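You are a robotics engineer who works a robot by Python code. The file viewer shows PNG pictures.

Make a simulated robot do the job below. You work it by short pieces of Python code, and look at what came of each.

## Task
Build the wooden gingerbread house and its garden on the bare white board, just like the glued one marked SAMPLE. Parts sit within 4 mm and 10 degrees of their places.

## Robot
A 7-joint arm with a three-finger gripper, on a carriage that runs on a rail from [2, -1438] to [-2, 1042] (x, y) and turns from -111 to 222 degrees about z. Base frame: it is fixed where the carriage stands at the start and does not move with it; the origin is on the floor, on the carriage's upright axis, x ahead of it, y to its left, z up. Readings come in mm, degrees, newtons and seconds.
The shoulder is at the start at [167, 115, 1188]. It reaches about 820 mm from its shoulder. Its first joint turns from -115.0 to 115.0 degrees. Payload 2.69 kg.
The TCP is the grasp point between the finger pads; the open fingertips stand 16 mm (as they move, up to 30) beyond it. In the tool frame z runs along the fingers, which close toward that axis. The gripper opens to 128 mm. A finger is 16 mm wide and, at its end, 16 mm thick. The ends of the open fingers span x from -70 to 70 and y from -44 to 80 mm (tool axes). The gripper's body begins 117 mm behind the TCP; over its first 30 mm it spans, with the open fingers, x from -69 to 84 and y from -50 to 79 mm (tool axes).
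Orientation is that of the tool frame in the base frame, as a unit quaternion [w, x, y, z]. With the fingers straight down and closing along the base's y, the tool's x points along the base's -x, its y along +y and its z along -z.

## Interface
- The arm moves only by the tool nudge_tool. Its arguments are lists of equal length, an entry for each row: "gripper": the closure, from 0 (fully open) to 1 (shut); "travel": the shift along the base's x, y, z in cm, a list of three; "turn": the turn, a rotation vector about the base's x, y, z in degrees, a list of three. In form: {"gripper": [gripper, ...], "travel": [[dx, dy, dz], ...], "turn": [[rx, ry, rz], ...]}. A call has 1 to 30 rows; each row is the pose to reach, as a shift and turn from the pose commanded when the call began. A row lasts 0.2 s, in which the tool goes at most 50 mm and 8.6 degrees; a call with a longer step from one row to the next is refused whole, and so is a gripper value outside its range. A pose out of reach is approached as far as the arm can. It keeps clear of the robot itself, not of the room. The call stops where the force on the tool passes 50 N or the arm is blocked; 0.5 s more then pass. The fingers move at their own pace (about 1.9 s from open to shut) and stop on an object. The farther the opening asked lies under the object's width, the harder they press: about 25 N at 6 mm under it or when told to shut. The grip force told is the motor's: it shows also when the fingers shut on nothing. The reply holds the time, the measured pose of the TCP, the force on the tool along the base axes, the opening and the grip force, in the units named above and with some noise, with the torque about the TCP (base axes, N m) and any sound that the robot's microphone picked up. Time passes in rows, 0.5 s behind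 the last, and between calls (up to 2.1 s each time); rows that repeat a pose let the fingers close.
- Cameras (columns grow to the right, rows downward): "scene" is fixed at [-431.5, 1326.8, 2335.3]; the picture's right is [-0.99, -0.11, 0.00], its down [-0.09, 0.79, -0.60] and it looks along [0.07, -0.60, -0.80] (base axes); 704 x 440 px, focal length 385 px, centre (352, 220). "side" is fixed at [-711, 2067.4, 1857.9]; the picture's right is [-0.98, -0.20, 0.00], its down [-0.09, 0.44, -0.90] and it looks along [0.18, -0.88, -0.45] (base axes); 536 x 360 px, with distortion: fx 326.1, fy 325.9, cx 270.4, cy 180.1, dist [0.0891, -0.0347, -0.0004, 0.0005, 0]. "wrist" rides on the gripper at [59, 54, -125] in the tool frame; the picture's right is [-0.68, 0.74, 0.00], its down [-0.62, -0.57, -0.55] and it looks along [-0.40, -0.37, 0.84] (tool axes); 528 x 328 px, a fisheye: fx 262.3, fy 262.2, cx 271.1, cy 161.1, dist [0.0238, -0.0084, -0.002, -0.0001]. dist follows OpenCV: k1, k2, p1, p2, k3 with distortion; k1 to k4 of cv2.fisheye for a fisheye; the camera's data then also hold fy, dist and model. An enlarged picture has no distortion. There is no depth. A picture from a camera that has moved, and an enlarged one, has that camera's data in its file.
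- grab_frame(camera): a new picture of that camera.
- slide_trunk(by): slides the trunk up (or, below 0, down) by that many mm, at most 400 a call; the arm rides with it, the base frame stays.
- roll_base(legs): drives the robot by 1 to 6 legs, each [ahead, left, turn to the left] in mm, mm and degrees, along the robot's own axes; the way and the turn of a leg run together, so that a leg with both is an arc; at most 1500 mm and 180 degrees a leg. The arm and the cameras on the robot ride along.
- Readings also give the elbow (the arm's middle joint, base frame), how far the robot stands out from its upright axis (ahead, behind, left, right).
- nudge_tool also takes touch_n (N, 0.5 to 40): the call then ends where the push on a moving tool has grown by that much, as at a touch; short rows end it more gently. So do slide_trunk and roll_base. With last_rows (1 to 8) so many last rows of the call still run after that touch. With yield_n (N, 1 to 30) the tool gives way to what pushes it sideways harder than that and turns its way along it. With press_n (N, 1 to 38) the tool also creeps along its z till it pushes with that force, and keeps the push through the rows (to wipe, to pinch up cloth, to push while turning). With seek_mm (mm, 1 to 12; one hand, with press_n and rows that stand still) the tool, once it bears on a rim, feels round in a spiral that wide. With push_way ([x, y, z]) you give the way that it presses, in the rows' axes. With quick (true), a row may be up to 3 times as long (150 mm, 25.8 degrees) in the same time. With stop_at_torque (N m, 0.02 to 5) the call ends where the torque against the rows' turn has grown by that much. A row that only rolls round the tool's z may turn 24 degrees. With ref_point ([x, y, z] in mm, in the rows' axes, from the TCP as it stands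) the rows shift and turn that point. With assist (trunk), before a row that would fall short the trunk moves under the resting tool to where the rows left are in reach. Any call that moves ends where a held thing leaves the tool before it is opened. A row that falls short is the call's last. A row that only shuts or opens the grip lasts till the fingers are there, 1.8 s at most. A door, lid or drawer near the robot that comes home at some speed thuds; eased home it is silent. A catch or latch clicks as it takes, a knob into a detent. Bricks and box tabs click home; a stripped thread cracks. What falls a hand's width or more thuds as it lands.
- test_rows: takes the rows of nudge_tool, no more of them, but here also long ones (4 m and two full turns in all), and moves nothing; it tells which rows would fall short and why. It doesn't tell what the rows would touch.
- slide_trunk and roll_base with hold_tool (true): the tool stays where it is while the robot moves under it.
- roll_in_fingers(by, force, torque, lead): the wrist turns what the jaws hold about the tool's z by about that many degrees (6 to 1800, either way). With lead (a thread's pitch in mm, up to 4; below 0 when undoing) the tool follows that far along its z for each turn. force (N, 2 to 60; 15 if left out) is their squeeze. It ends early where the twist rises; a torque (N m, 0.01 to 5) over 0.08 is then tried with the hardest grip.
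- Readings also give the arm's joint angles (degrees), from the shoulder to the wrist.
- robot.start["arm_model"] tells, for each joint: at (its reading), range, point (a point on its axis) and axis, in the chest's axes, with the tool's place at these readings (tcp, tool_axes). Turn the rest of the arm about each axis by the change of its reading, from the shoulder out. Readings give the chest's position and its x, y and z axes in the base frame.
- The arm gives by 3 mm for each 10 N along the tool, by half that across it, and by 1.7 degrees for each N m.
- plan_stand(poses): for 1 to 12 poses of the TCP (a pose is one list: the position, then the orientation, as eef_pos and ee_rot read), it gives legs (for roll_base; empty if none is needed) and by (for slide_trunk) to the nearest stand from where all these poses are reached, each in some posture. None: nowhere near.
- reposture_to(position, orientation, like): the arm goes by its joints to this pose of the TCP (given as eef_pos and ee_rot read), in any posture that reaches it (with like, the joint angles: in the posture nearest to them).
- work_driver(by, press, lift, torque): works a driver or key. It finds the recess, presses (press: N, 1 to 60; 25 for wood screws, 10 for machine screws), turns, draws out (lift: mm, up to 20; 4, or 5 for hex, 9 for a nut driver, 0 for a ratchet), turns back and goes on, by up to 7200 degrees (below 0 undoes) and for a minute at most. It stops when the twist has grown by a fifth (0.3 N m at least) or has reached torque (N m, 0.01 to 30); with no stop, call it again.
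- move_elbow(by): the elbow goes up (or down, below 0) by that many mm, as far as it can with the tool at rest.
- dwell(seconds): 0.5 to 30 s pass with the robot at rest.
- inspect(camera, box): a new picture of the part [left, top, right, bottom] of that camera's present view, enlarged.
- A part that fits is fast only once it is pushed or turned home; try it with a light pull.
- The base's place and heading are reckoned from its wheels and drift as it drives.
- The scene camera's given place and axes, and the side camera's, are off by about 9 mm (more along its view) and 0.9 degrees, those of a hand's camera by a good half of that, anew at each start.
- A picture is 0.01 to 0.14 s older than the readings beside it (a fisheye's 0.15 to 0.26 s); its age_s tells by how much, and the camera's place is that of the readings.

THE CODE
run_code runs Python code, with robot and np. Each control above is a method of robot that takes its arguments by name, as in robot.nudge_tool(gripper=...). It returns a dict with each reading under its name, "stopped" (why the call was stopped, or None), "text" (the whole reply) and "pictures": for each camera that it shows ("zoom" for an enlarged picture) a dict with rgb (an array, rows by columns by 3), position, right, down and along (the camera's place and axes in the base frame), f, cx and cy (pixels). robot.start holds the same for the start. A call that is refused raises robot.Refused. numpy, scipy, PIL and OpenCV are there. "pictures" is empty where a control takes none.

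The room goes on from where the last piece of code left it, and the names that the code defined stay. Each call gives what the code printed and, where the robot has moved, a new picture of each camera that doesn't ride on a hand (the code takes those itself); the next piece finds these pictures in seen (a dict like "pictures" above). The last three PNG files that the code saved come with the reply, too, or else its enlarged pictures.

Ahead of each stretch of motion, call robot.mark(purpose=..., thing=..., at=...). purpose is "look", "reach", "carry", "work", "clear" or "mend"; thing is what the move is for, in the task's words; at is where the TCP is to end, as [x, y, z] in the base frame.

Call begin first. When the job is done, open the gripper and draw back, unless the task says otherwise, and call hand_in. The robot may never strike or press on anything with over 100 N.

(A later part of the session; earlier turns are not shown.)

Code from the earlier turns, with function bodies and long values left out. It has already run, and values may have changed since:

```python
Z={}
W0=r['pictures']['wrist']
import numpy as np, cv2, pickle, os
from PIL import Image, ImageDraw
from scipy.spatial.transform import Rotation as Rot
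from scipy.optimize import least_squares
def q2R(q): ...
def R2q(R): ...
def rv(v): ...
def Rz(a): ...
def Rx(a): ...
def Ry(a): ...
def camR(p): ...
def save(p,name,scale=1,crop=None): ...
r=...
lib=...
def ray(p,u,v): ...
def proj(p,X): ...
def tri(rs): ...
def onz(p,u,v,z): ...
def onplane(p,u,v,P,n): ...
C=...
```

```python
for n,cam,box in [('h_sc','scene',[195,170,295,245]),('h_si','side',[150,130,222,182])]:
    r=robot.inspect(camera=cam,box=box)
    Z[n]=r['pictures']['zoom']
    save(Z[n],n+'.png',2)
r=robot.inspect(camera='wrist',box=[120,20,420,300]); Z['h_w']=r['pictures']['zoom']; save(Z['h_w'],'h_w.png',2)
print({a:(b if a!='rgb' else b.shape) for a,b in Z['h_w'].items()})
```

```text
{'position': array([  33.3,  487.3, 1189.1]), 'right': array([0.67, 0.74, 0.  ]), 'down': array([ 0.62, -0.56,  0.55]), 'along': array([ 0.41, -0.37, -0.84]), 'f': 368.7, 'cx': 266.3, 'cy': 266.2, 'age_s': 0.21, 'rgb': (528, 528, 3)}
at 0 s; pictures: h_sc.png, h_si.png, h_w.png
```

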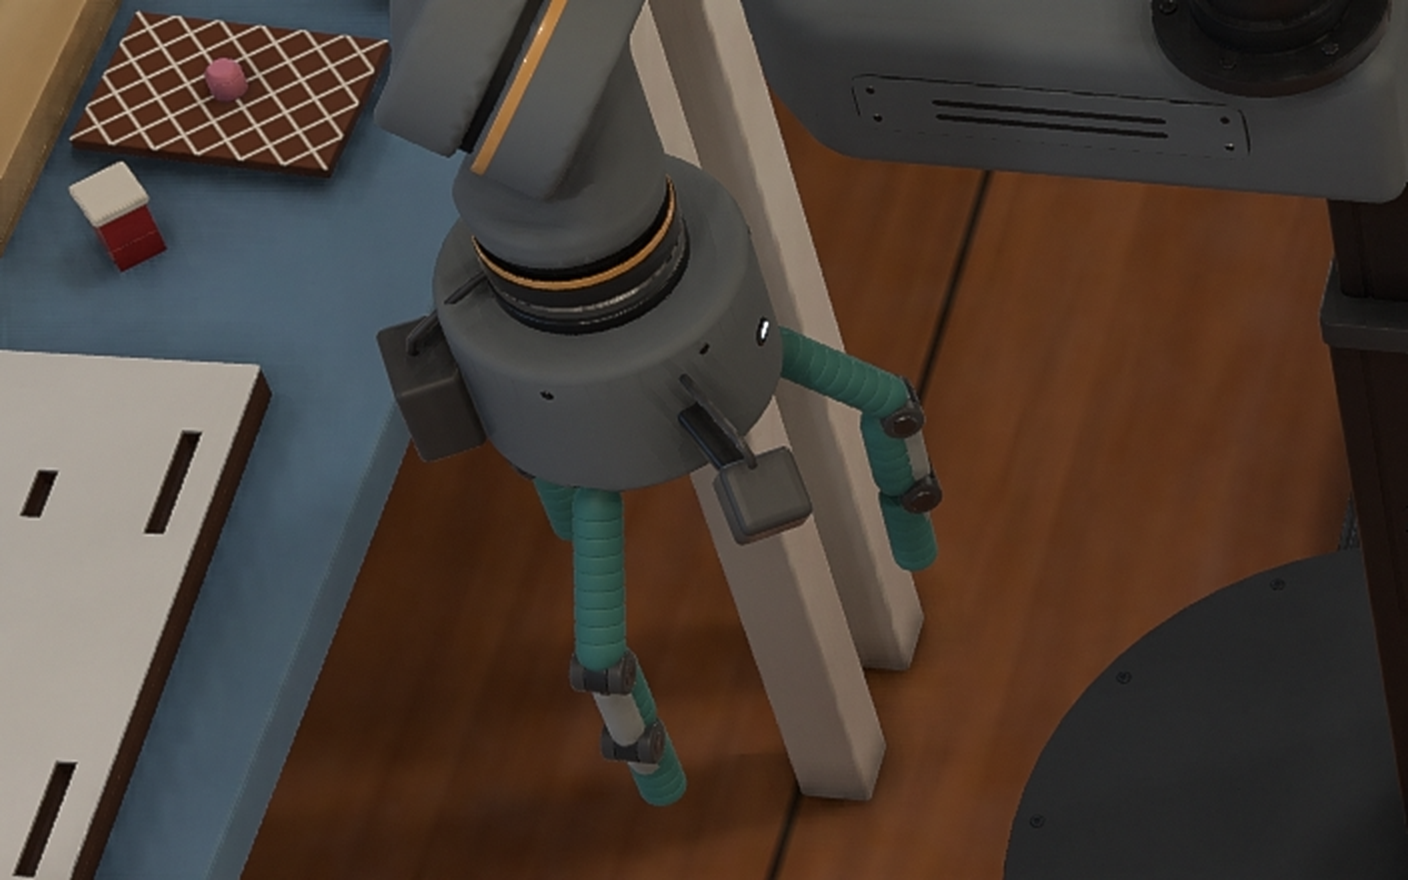

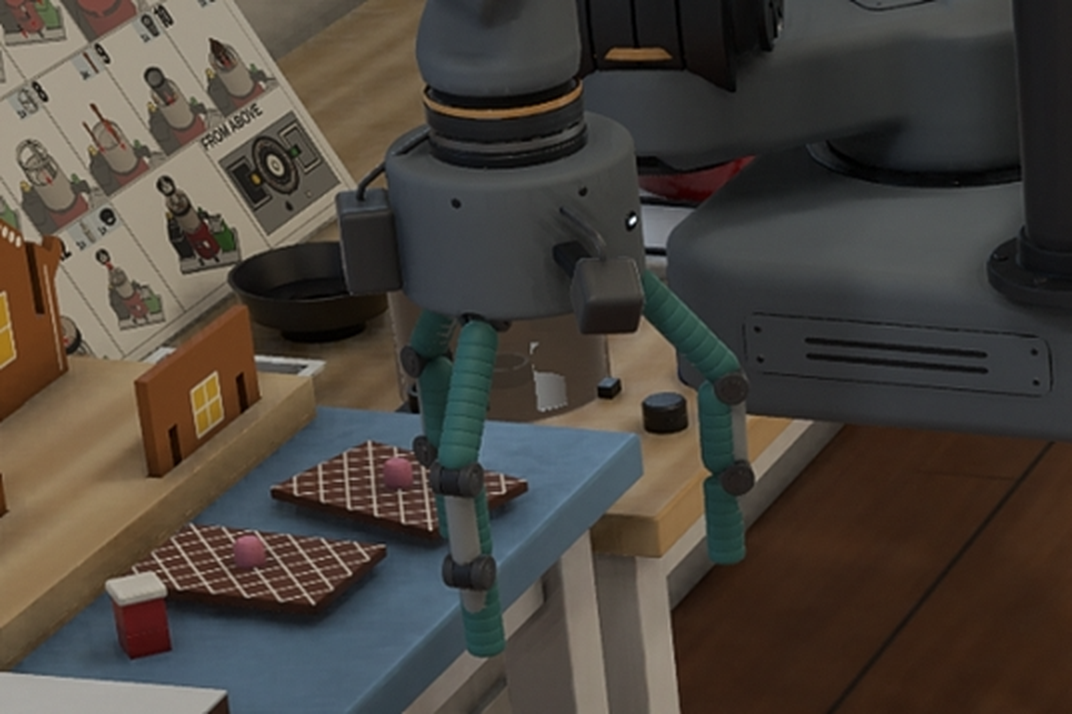

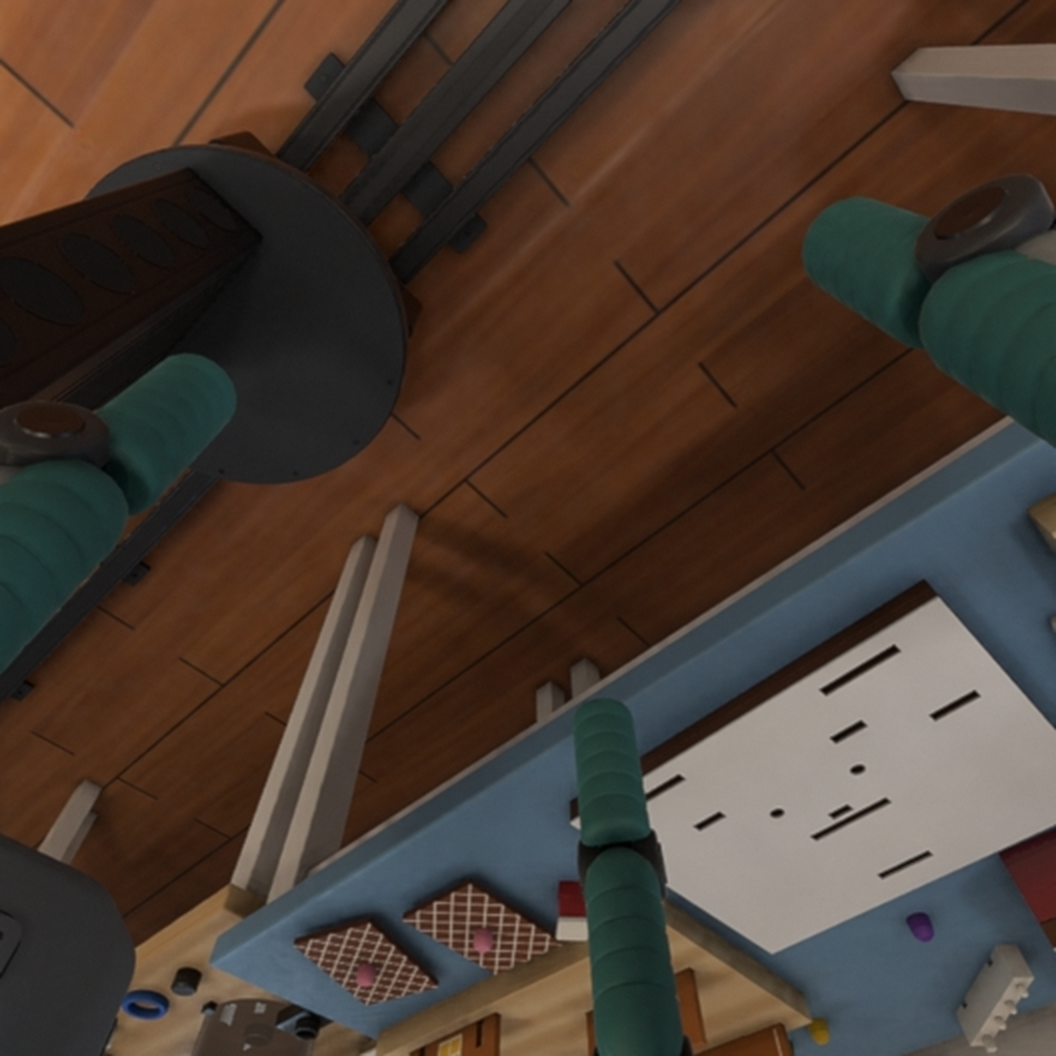

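```python
r=robot.inspect(camera='scene',box=[170,195,310,320]); Z['f_sc']=r['pictures']['zoom']; save(Z['f_sc'],'f_sc.png',2)
r=robot.inspect(camera='side',box=[130,200,290,320]); Z['f_si']=r['pictures']['zoom']; save(Z['f_si'],'f_si.png',2)
```

```text
at 0 s; pictures: f_sc.png, f_si.png
```

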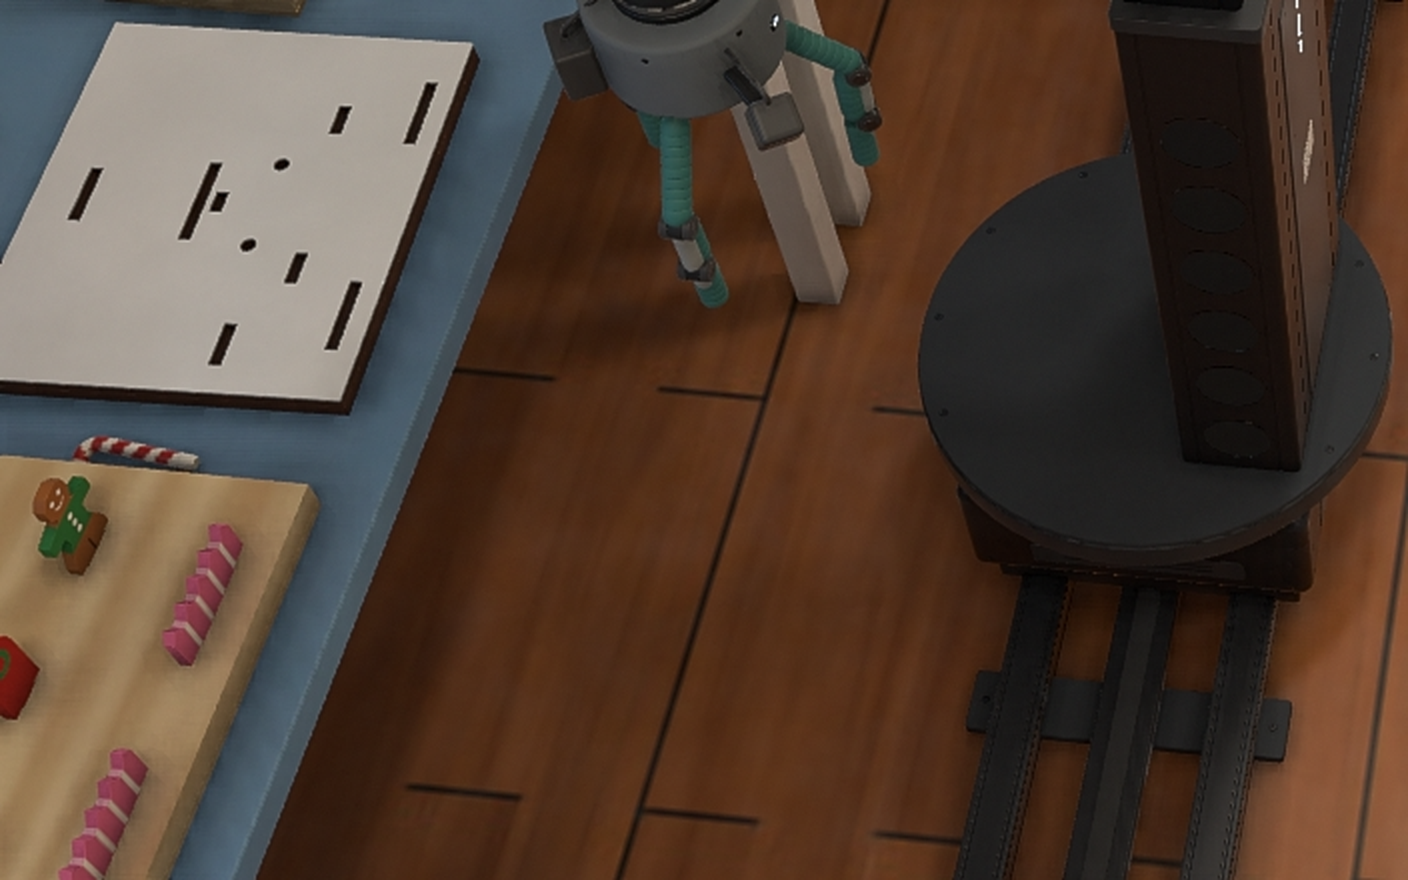

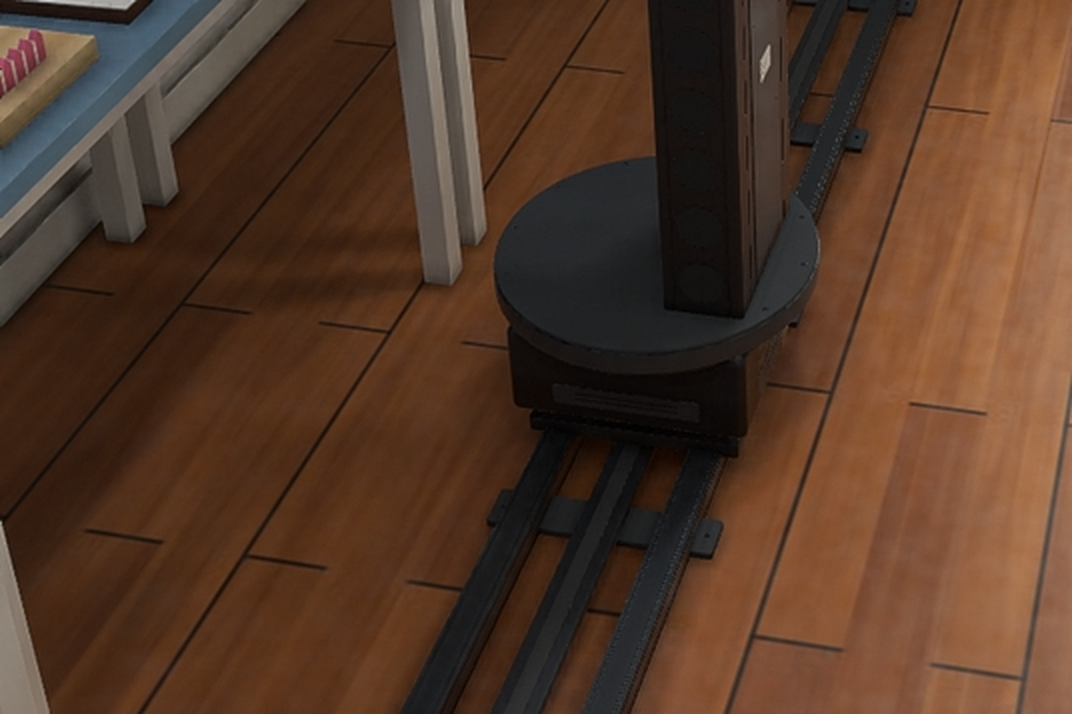

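```python
obs=[]
def ob(name,**kw):
    for n,uv in kw.items():
        if uv: obs.append((name,Z[n],n,uv[0]/2,uv[1]/2))
for k,v in C.items(): ob('B'+k,b_sc=v[0],b_si=v[1],b_w=v[2])
F=[[(765,398),(389,331),(468,480)],[(659,389),(320,323),(507,516)],[(643,812),(246,557),(657,313)],[(757,821),(326,568),(615,262)],[(521,797),(162,542),(699,364)],[(407,787),(86,531),(736,407)],[(553,379),(251,313),(547,552)],[(874,409),(462,343),(419,438)],[(874,834),(408,582),(568,205)]]
for i,v in enumerate(F): ob('F%d'%i,f_sc=v[0],f_si=v[1],h_w=v[2])
ob('Tr',h_sc=(913.5,552),h_si=(727,557.5),h_w=(190,396))
ob('Tf',h_sc=(661,786),h_si=(485,649),h_w=(852,250))
ob('Tb',h_w=(602,727))
def camname(n): return 'scene' if n.endswith('sc') else 'side' if n.endswith('si') else 'wrist'
names=sorted(set(o[0] for o in obs))
tcp0=np.array([93.1,432.6,1061.5])
known={'Tr':tcp0+[-62.35,-36,-15],'Tf':tcp0+[0,72,-15],'Tb':tcp0+[62.35,-36,-15]}
X0=np.array([known[n] if n in known else tri([ray(o[1],o[3],o[4]) for o in obs if o[0]==n])[0] for n in names])
cams=['scene','side','wrist']
def corr(p,c):
    R=camR(p); R2=R@rv(c[3:]); q=dict(p); q['position']=np.array(p['position'])+R@c[:3]; q['right'],q['down'],q['along']=R2.T; return q
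def res(x):
    cs=x[:18].reshape(3,6); zb=x[18]; X=x[19:].reshape(-1,3); r=[]
    for name,p,n,u,v in obs:
        q=corr(p,cs[cams.index(camname(n))]); s=0.7 if name[0]!='T' else (1.0 if camname(n)!='wrist' else 3)
        r+=list((proj(q,X[names.index(name)])[0]-[u,v])/s)
    for i,n in enumerate(names):
        if n[0]=='F': r.append(X[i,2]/0.5)
        if n[0]=='B': r.append((X[i,2]-zb)/0.2)
        if n[0]=='T': r+=list((X[i]-known[n])/1.0)
    r+=list(cs[0]/[6,6,10,.6,.6,.6])+list(cs[1]/[6,6,10,.6,.6,.6])+list(cs[2]/[3,3,5,.35,.35,.35])
    return np.array(r)
s=least_squares(res,np.r_[np.zeros(18),815,X0.ravel()])
print(s.cost,len(s.fun)); CS=s.x[:18].reshape(3,6); print(CS,s.x[18])
cov=np.linalg.inv(s.jac.T@s.jac); sd=np.sqrt(np.diag(cov)); print(sd[:19])
for n,X,e in zip(names,s.x[19:].reshape(-1,3),sd[19:].reshape(-1,3)): print(n,X,e)
print(np.round(s.fun[:2*len(obs)],1))
```

```text
12.585446396728237 144
[[ 0.89 -1.63 -2.23 -0.5   0.68  0.22]
 [ 2.75 -2.86  9.65  0.33  0.52 -0.21]
 [-2.16 -0.98  7.58  0.31 -0.01  0.26]] 839.4060110401462
[3.41 3.38 4.74 0.12 0.12 0.18 4.48 3.54 5.06 0.1  0.13 0.16 0.93 0.93 1.39 0.13 0.12 0.19 1.32]
Bbm [664.98 189.64 839.45] [2.03 2.38 1.34]
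Bbp [652.43 488.56 839.38] [1.96 2.05 1.34]
Bfm [406.54 180.14 839.41] [1.55 1.83 1.33]
Bfp [392.8  478.5  839.37] [1.29 1.4  1.31]
Bhm [501.46 299.07 839.42] [1.54 1.77 1.33]
Bhp [498.51 366.87 839.41] [1.5  1.7  1.33]
F0 [433.46 -44.62   0.04] [3.01 3.32 0.5 ]
F1 [541.24 -43.61  -0.01] [3.14 3.43 0.5 ]
F2 [426.85 399.8   -0.05] [3.03 2.87 0.5 ]
F3 [320.74 397.83   0.02] [2.91 2.8  0.5 ]
F4 [542. 398.  -0.] [3.19 2.98 0.5 ]
F5 [648.04 399.63  -0.01] [3.37 3.12 0.5 ]
F6 [651.4  -43.85   0.01] [3.3  3.59 0.5 ]
F7 [319.93 -44.    -0.02] [2.9  3.25 0.5 ]
F8 [211.48 398.71   0.01] [2.82 2.78 0.5 ]
Tb [ 155.67  396.6  1046.7 ] [0.92 0.9  0.93]
Tf [  93.02  504.98 1046.78] [0.76 0.8  0.83]
Tr [  30.78  396.61 1046.37] [0.77 0.82 0.84]
[ 0.8 -0.1 -0.5 -0.2  0.5  0.4 -0.5 -0.4  0.5 -0.4  0.3 -0.8  0.  -0.  -0.7  0.2 -0.7 -0.4 -0.2  0.   0.3  0.1 -0.   0.1  0.3  0.5  0.1  0.5 -0.2  0.2  0.
  0.2 -0.4  0.1 -0.7  0.3  0.1  0.6 -1.5  0.1  0.3  0.3 -0.1 -0.2  0.1  0.5 -0.1 -0.5  0.1 -0.2  0.6 -0.7  0.2  0.  -0.2  0.1 -0.   0.2 -0.4 -0.1  0.4  0.1
  0.1 -0.2  0.2 -0.1 -0.4 -0.2  0.  -0.2  0.2  0.2 -0.6 -0.  -0.6  0.1  0.1  0.2  0.5 -0.5  0.8  0.3  0.6  0.1 -0.1 -0.   0.6  0.5  0.3  0.2  0.  -0.4  0.3
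  0.2 -0.5  0.   0.1  0.1 -0.8 -0.1 -0.2 -0.4]
at 0 s; pictures: none, as the robot has not moved
```

```python
lib = r'''
def corr(p,c):
    R=camR(p); R2=R@rv(c[3:]); q=dict(p); q['position']=np.array(p['position'])+R@np.array(c[:3]); q['right'],q['down'],q['along']=R2.T; return q
def projg(p,X):
    X=np.atleast_2d(X); c=(X-np.array(p['position']))@camR(p)
    if p.get('model')=='fisheye':
        r=np.hypot(c[:,0],c[:,1]); th=np.arctan2(r,c[:,2]); k=p['dist']
        td=th*(1+k[0]*th**2+k[1]*th**4+k[2]*th**6+k[3]*th**8); s=td/np.maximum(r,1e-9)
        return np.stack([p['cx']+p['f']*c[:,0]*s,p['cy']+p['fy']*c[:,1]*s],1)
    return np.stack([p['cx']+p['f']*c[:,0]/c[:,2],p['cy']+p['f']*c[:,1]/c[:,2]],1)
def ortho(p,O,ex,ey,xr,yr,s=4):
    # picture right = ex, picture up = ey
    xs=xr[0]+(np.arange(int((xr[1]-xr[0])*s))+.5)/s; ys=yr[1]-(np.arange(int((yr[1]-yr[0])*s))+.5)/s
    gx,gy=np.meshgrid(xs,ys); X=np.array(O,float)+gx[...,None]*np.array(ex,float)+gy[...,None]*np.array(ey,float)
    uv=projg(p,X.reshape(-1,3)).reshape(gx.shape+(2,))-0.5
    return cv2.remap(np.asarray(p['rgb']).astype(np.uint8),uv[...,0].astype(np.float32),uv[...,1].astype(np.float32),cv2.INTER_CUBIC)
def grid(a,xr,yr,s,step=10,gain=1.0,lab=1):
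    a=np.clip(a.astype(float)*gain,0,255).astype(np.uint8)
    im=Image.fromarray(a).convert('RGBA'); ov=Image.new('RGBA',im.size,(0,0,0,0)); d=ImageDraw.Draw(ov)
    for x in np.arange(np.ceil(xr[0]/step)*step,xr[1],step):
        u=(x-xr[0])*s; d.line([(u,0),(u,im.height)],fill=(0,255,255,60 if round(x/step)%5 else 120))
        if round(x/step)%lab==0: d.text((u+2,2),'%g'%x,fill=(255,255,0,255))
    for y in np.arange(np.ceil(yr[0]/step)*step,yr[1],step):
        v=(yr[1]-y)*s; d.line([(0,v),(im.width,v)],fill=(0,255,255,60 if round(y/step)%5 else 120))
        if round(y/step)%lab==0: d.text((2,v+1),'%g'%y,fill=(255,255,0,255))
    return np.array(Image.alpha_composite(im,ov).convert('RGB'))
def orthog(p,O,ex,ey,xr,yr,s=4,step=10,gain=1.0,lab=1): return grid(ortho(p,O,ex,ey,xr,yr,s),xr,yr,s,step,gain,lab)
'''
open('lib2.py','w').write(lib); exec(lib)
def fx(n,cam): return corr(Z[n],CS[cams.index(cam)])
# table height from the board's lower corners etc.
def t2(a,b): return tri([ray(fx(a[0],'scene'),a[1]/a[3],a[2]/a[3]),ray(fx(b[0],'side'),b[1]/b[3],b[2]/b[3])])
print('board low fp',t2(('b_sc',934,851,2),('b_si',559,548,2)))
print('board low fm',t2(('b_sc',1188,160,2),('b_si',850,256,2)))
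print('wall tray top bp',t2(('g1',379,748,2),('g2',94,499,2)))
print('wall tray top fp',t2(('g1',986,801,2),('g2',503,538,2)))
print('wall tray top fm',t2(('g1',1302,139,2),('g2',823,280,2)))
print('wall tray low bp',t2(('g1',409,793,2),('g2',102,541,2)))
print('garden tray top bp',t2(('t2',147,673,1.8),('t3',91,460,1.8)))
print('garden tray top fp',t2(('t2',968,760,1.8),('t3',493,513,1.8)))
print('garden tray top fm',t2(('t1',1046,343,1.8),('t3',821,208,1.8)))
print('garden tray top bm',t2(('t1',312,273,1.8),('t3',469,169,1.8)))
print('garden tray low fm',t2(('t1',1073,381,1.8),('t3',827,243,1.8)))
print('sample top bp',t2(('sample',110,340,1),('s2',143,463,1.8)))
print('sample top fp',t2(('sample',401,373,1),('s2',503,509,1.8)))
print('sample top fm',t2(('sample',559,88,1),('s2',817,294,1.8)))
OB=np.array([529.2,334.2,839.4]); RB=Rz(2.4)
save(orthog(fx('b_sc','scene'),OB,RB[:,0],RB[:,1],(-140,140),(-160,160),4,10,1.2,2),'o1.png')
```

```text
board low fp (array([393.77, 478.59, 821.53]), [0.30949597747239366, 0.30949597747222385])
board low fm (array([405.85, 181.51, 821.51]), [0.1205795115658003, 0.12057951156579122])
wall tray top bp (array([786.31, 153.26, 843.82]), [0.26697497997331854, 0.26697497997323794])
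wall tray top fp (array([550.13, 154.27, 844.7 ]), [0.0161498494450863, 0.016149849445050962])
wall tray top fm (array([ 552.68, -209.35,  843.5 ]), [0.34771118341398927, 0.3477111834143598])
wall tray low bp (array([784.86, 155.34, 820.31]), [0.1823847941702164, 0.18238479417003972])
garden tray top bp (array([620.85, 859.92, 846.9 ]), [0.010551609095547436, 0.010551609095613668])
garden tray top fp (array([385.58, 859.18, 846.7 ]), [0.7022268521636933, 0.7022268521635232])
garden tray top fm (array([388.58, 545.08, 846.35]), [0.03903283030682082, 0.0390328303069882])
garden tray top bm (array([624.1 , 545.33, 845.71]), [0.6066368030230753, 0.6066368030234535])
garden tray low fm (array([389.43, 544.29, 821.27]), [0.3530992076578539, 0.3530992076578601])
sample top bp (array([953.27, 689.52, 900.05]), [0.2896239644057891, 0.28962396440567223])
sample top fp (array([692.86, 693.2 , 899.98]), [0.803363292157621, 0.8033632921580147])
sample top fm (array([693.39, 392.39, 899.82]), [0.2852151223235967, 0.28521512232375995])
at 0 s; pictures: o1.png
```

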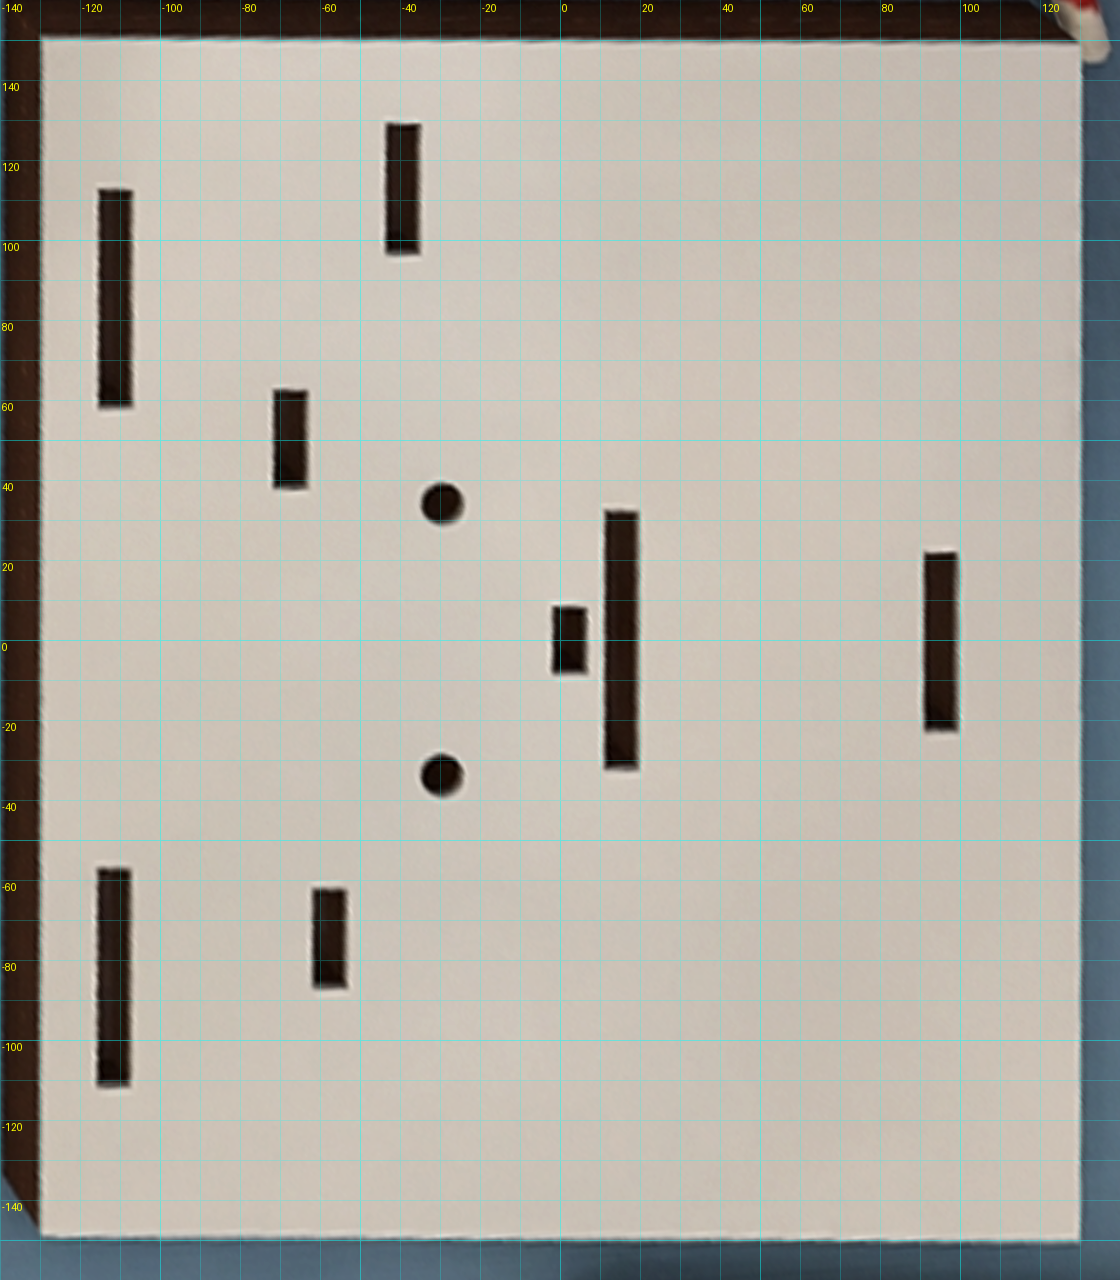

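```python
g1=fx('g1','scene'); g2=fx('g2','side')
ZT=844.3
for nm,uv in dict(fg_p=(459,708),fg_m=(615,431),bg_p=(809,402),bg_m=(945,149),w1_p=(824,731),w1_m=(940,502),w2_p=(1141,404),w2_m=(1242,196)).items():
    print(nm,onz(g1,uv[0]/2,uv[1]/2,ZT))
print('fg top notch',t2(('g1',362,347,2),('g2',166,216,2)))
print('w1 top',t2(('g1',744,627,2),('g2',369,403,2)),t2(('g1',864,397,2),('g2',485,317,2)))
print('w2 top',t2(('g1',1074,298,2),('g2',645,284,2)))
r=robot.inspect(camera='scene',box=[125,125,215,195]); Z['g3']=r['pictures']['zoom']; g3=fx('g3','scene')
def face(p,A,B,yr=(-80,80),zr=(-10,130),s=5,gain=1.5):
    A=np.array(A);B=np.array(B); e=(B-A)/np.linalg.norm(B-A); return orthog(p,(A+B)/2,e,[0,0,1],yr,zr,s,10,gain)
P={nm:onz(g1,uv[0]/2,uv[1]/2,ZT) for nm,uv in dict(fg_p=(459,708),fg_m=(615,431),bg_p=(809,402),bg_m=(945,149),w1_p=(824,731),w1_m=(940,502),w2_p=(1141,404),w2_m=(1242,196)).items()}
save(np.hstack([face(g3,P['fg_p'],P['fg_m']),face(g2,P['fg_p'],P['fg_m'])]),'o1.png')
save(np.hstack([face(g3,P['w1_p'],P['w1_m'],zr=(-30,80)),face(g2,P['w1_p'],P['w1_m'],zr=(-30,80))]),'o2.png')
```

```text
fg_p [764.93 131.21 844.3 ]
fg_m [765.9  -15.26 844.3 ]
bg_p [696.18 -39.14 844.3 ]
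bg_m [ 696.87 -186.13  844.3 ]
w1_p [623.68 127.18 844.3 ]
w1_m [624.41   7.77 844.3 ]
w2_p [565.19 -52.65 844.3 ]
w2_m [ 565.65 -172.61  844.3 ]
fg top notch (array([771.77,  69.17, 972.62]), [0.2097882899826184, 0.20978828998238816])
w1 top (array([631.21, 128.11, 902.45]), [0.0813411592674141, 0.08134115926722606]) (array([633.37,   8.8 , 901.93]), [0.4968245583710366, 0.49682455837085077])
w2 top (array([572.13, -51.74, 902.36]), [0.07537697634590311, 0.07537697634570542])
at 0 s; pictures: o1.png, o2.png
```

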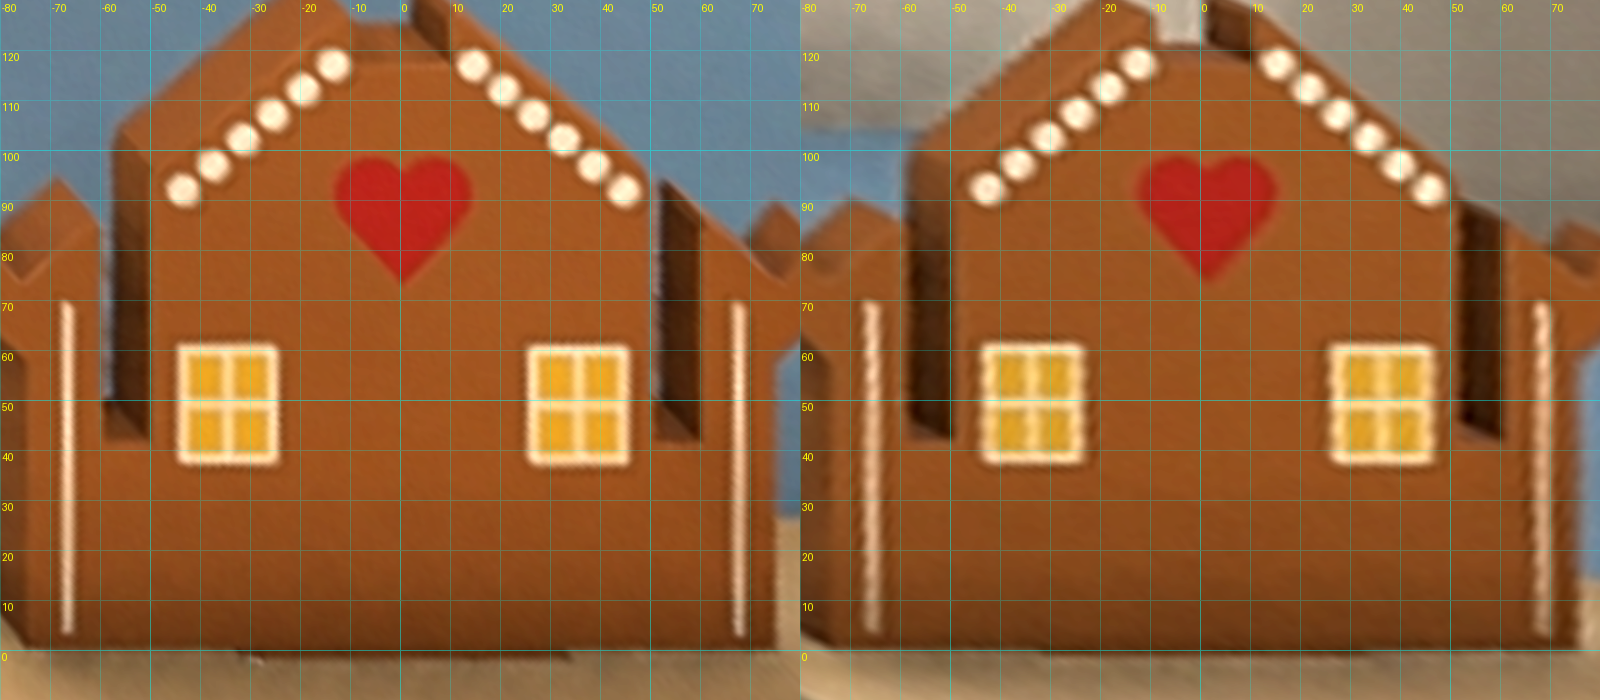

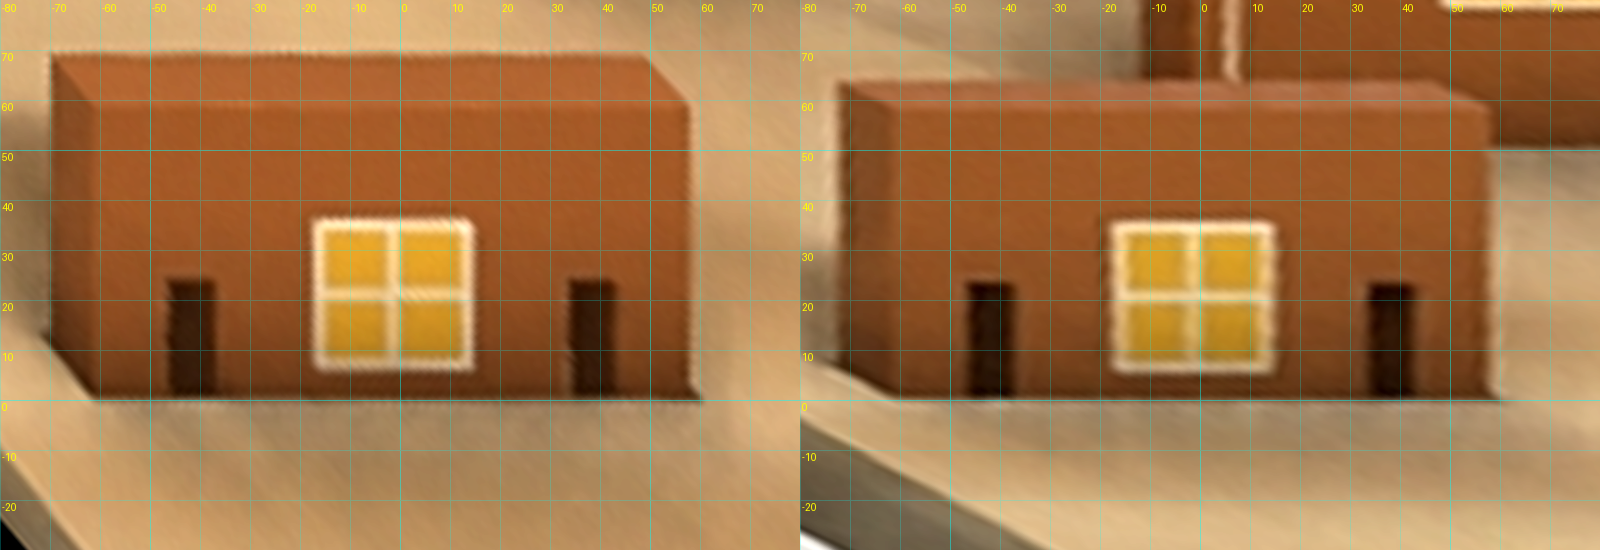

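```python
r=robot.inspect(camera='scene',box=[28,210,138,292]); Z['s4']=r['pictures']['zoom']; s4=fx('s4','scene'); s2=fx('s2','side'); s1=fx('s1','scene')
bp=np.array([953.27,689.52,900]);fp=np.array([692.86,693.2,900]);fm=np.array([693.39,392.39,900])
OS=(bp+fm)/2; RS=Rz(-0.35)
def SS(X): return RS.T@(X-OS)
def ts(a,b): 
    X,e=t2(('s1',a[0],a[1],1.8),('s2',b[0],b[1],1.8)); return SS(X),round(e[0],1)
print('roof+ top front',ts((626,387),(417,207)))
print('roof+ top back',ts((268,353),(271,191)))
print('roof+ low back',ts((258,605),(215,302)))
print('roof+ low front',ts((617,641),(377,320)))
print('roof- low front top',ts((885,231),(558,216)))
print('ridge front top +',ts((645,345),(443,184)))
print('ridge front top -',ts((671,301),(463,176)))
print('ridge front low -',ts((727,352),(474,215)))
print('chim cap back +',ts((187,246),(259,117)))
print('chim low front +',ts((333,316),(306,172)))
print('chim low front -',ts((374,262),(331,158)))
print('knob+ end',ts((404,502),(308,250)))
print('cane- foot',ts((1016,488),(572,352)))
print('cane- hook end',ts((961,343),(574,268)))
print('cane+ hook end',ts((786,625),(454,339)))
print('tree top',ts((668,730),(385,342)))
save(np.hstack([orthog(p,OS+RS@[11,0,0],-RS[:,1],[0,0,1],(-95,95),(-10,190),4,10,1.8) for p in (s4,s2)]),'o1.png')
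save(np.hstack([orthog(p,OS+RS@[0,9,0],-RS[:,0],[0,0,1],(-130,10),(100,200),5,10,1.5) for p in (s4,s2)]),'o2.png')
save(np.hstack([orthog(p,OS+RS@[-30,0,0],-RS[:,1],[0,0,1],(-80,80),(-10,90),5,10,1.5) for p in (s4,s2)]),'o3.png')
```

```text
roof+ top front (array([  0.36,  19.52, 129.72]), 2.6)
roof+ top back (array([112.35,  19.67, 130.82]), 0.8)
roof+ low back (array([112.38,  81.13,  80.91]), 0.1)
roof+ low front (array([-4.99, 80.59, 80.53]), 0.0)
roof- low front top (array([ -4.06, -78.94,  79.44]), 0.1)
ridge front top + (array([-13.19,  11.63, 144.09]), 0.3)
ridge front top - (array([-10.27,  -6.86, 141.4 ]), 0.4)
ridge front low - (array([-10.98,  -6.78, 113.74]), 0.3)
chim cap back + (array([108.5 ,  14.31, 180.47]), 0.2)
chim low front + (array([ 89.11,  11.3 , 142.6 ]), 0.1)
chim low front - (array([ 87.71,  -8.72, 143.79]), 0.2)
knob+ end (array([ 58.04,  56.26, 111.47]), 0.9)
cane- foot (array([-33.22, -30.15,   4.45]), 0.3)
cane- hook end (array([-30.07, -53.65,  55.28]), 0.3)
cane+ hook end (array([-34.31,  57.81,  58.82]), 0.1)
tree top (array([-40.12, 111.08,  84.11]), 1.1)
at 0 s; pictures: o1.png, o2.png, o3.png
```

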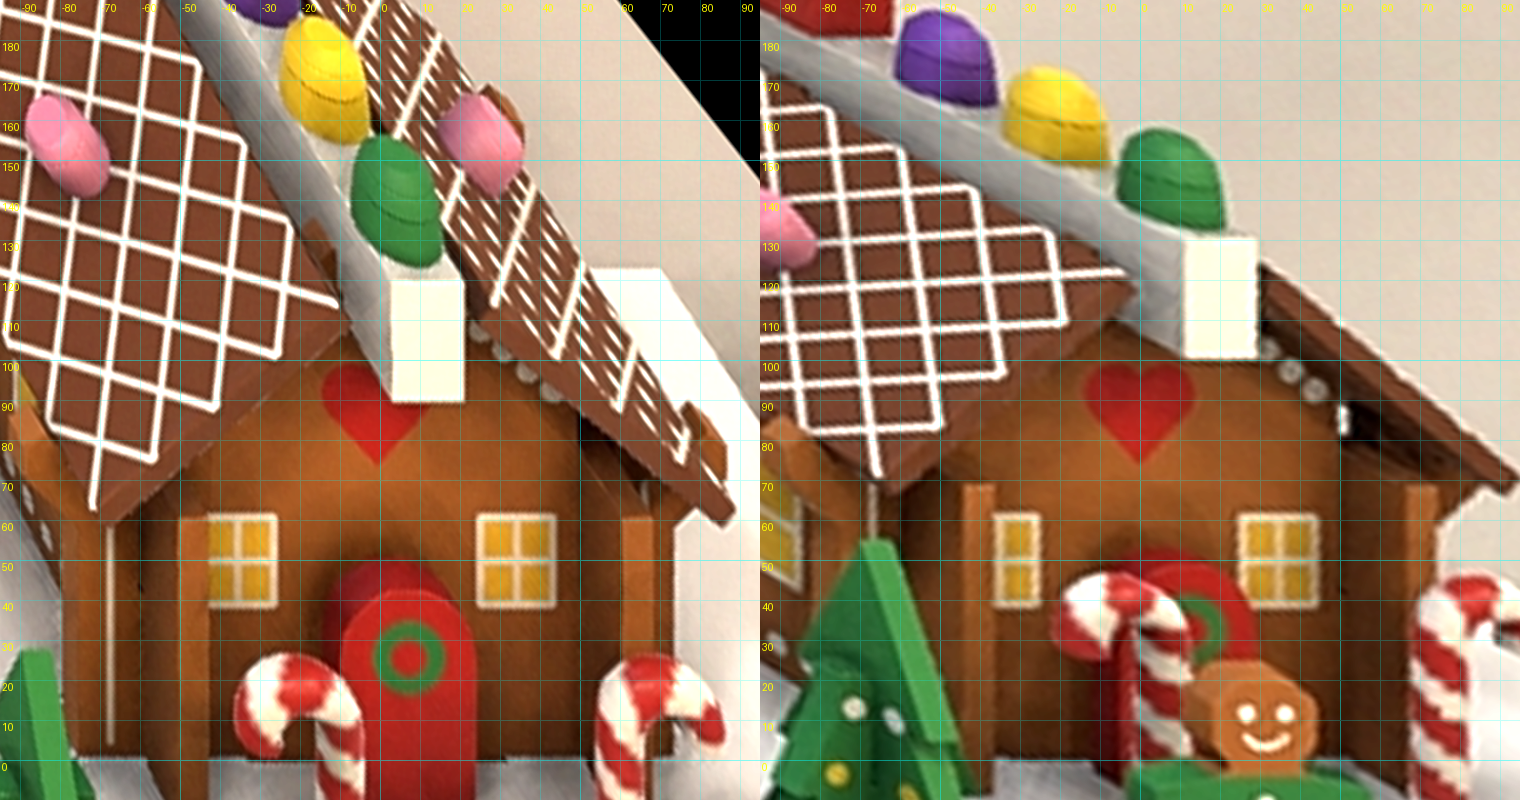

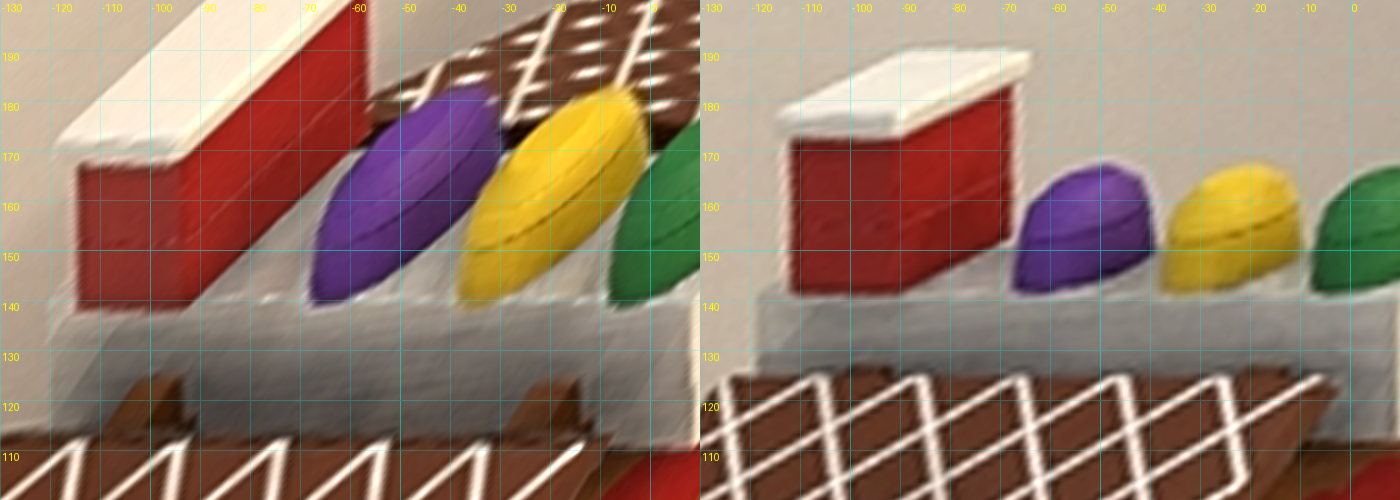

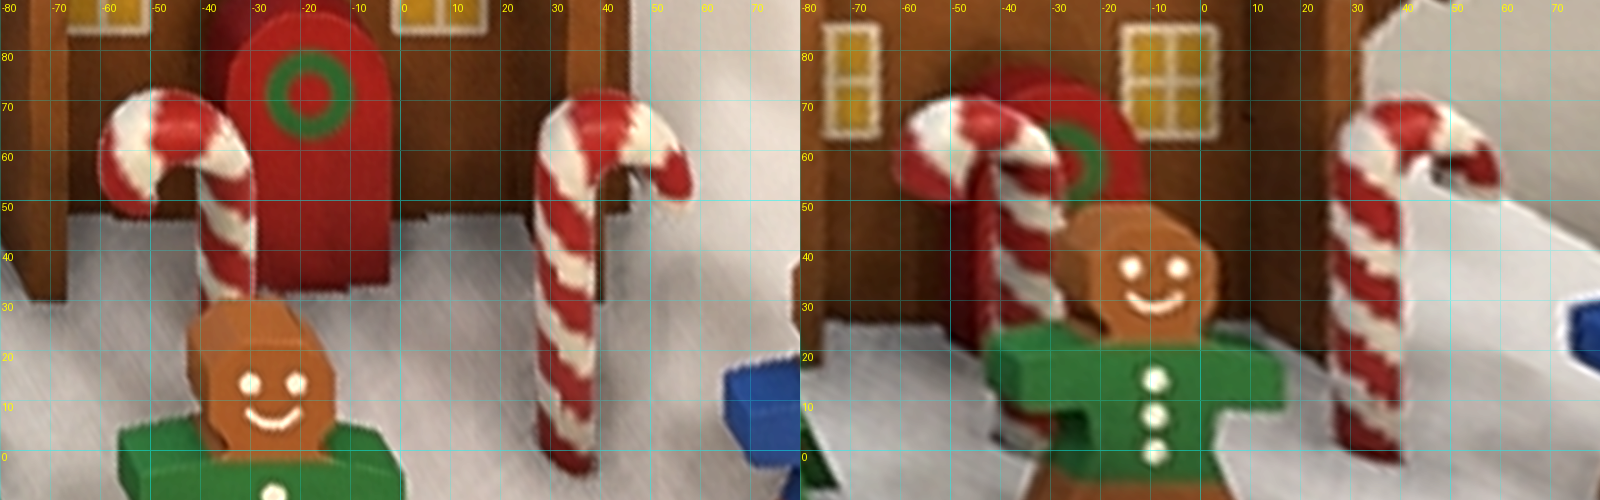

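```python
ZTAB=821.0
r=robot.inspect(camera='scene',box=[70,165,170,235]); Z['l1']=r['pictures']['zoom']; l1=fx('l1','scene')
r=robot.inspect(camera='scene',box=[170,140,250,200]); Z['l2']=r['pictures']['zoom']; l2=fx('l2','scene')
save(orthog(l1,[0,0,ZTAB],[0,-1,0],[1,0,0],(-420,-40),(660,980),3,10,1.4,2),'o1.png')
save(orthog(l2,[0,0,ZTAB+6],[0,-1,0],[1,0,0],(-160,180),(360,580),4,10,1.4,2),'o2.png')
def Rdown(yaw): return Rz(yaw)@np.diag([-1.,1,-1])
for x in (700,720,730,735,740,745,750,760,770):
    R=Rdown(-90)
    try:
        r=robot.plan_stand(poses=[[x,58,960]+list(R2q(R))]); print(x,r['text'])
    except Exception as e: print(x,e)
```

```text
700 legs: [[0.0, 0.0, -15.0]]
by: 0.0
720 legs: None
by: None
730 legs: None
by: None
735 legs: None
by: None
740 legs: None
by: None
745 legs: None
by: None
750 legs: None
by: None
760 legs: None
by: None
770 legs: None
by: None
at 0 s; pictures: scene, side, o1.png, o2.png
```

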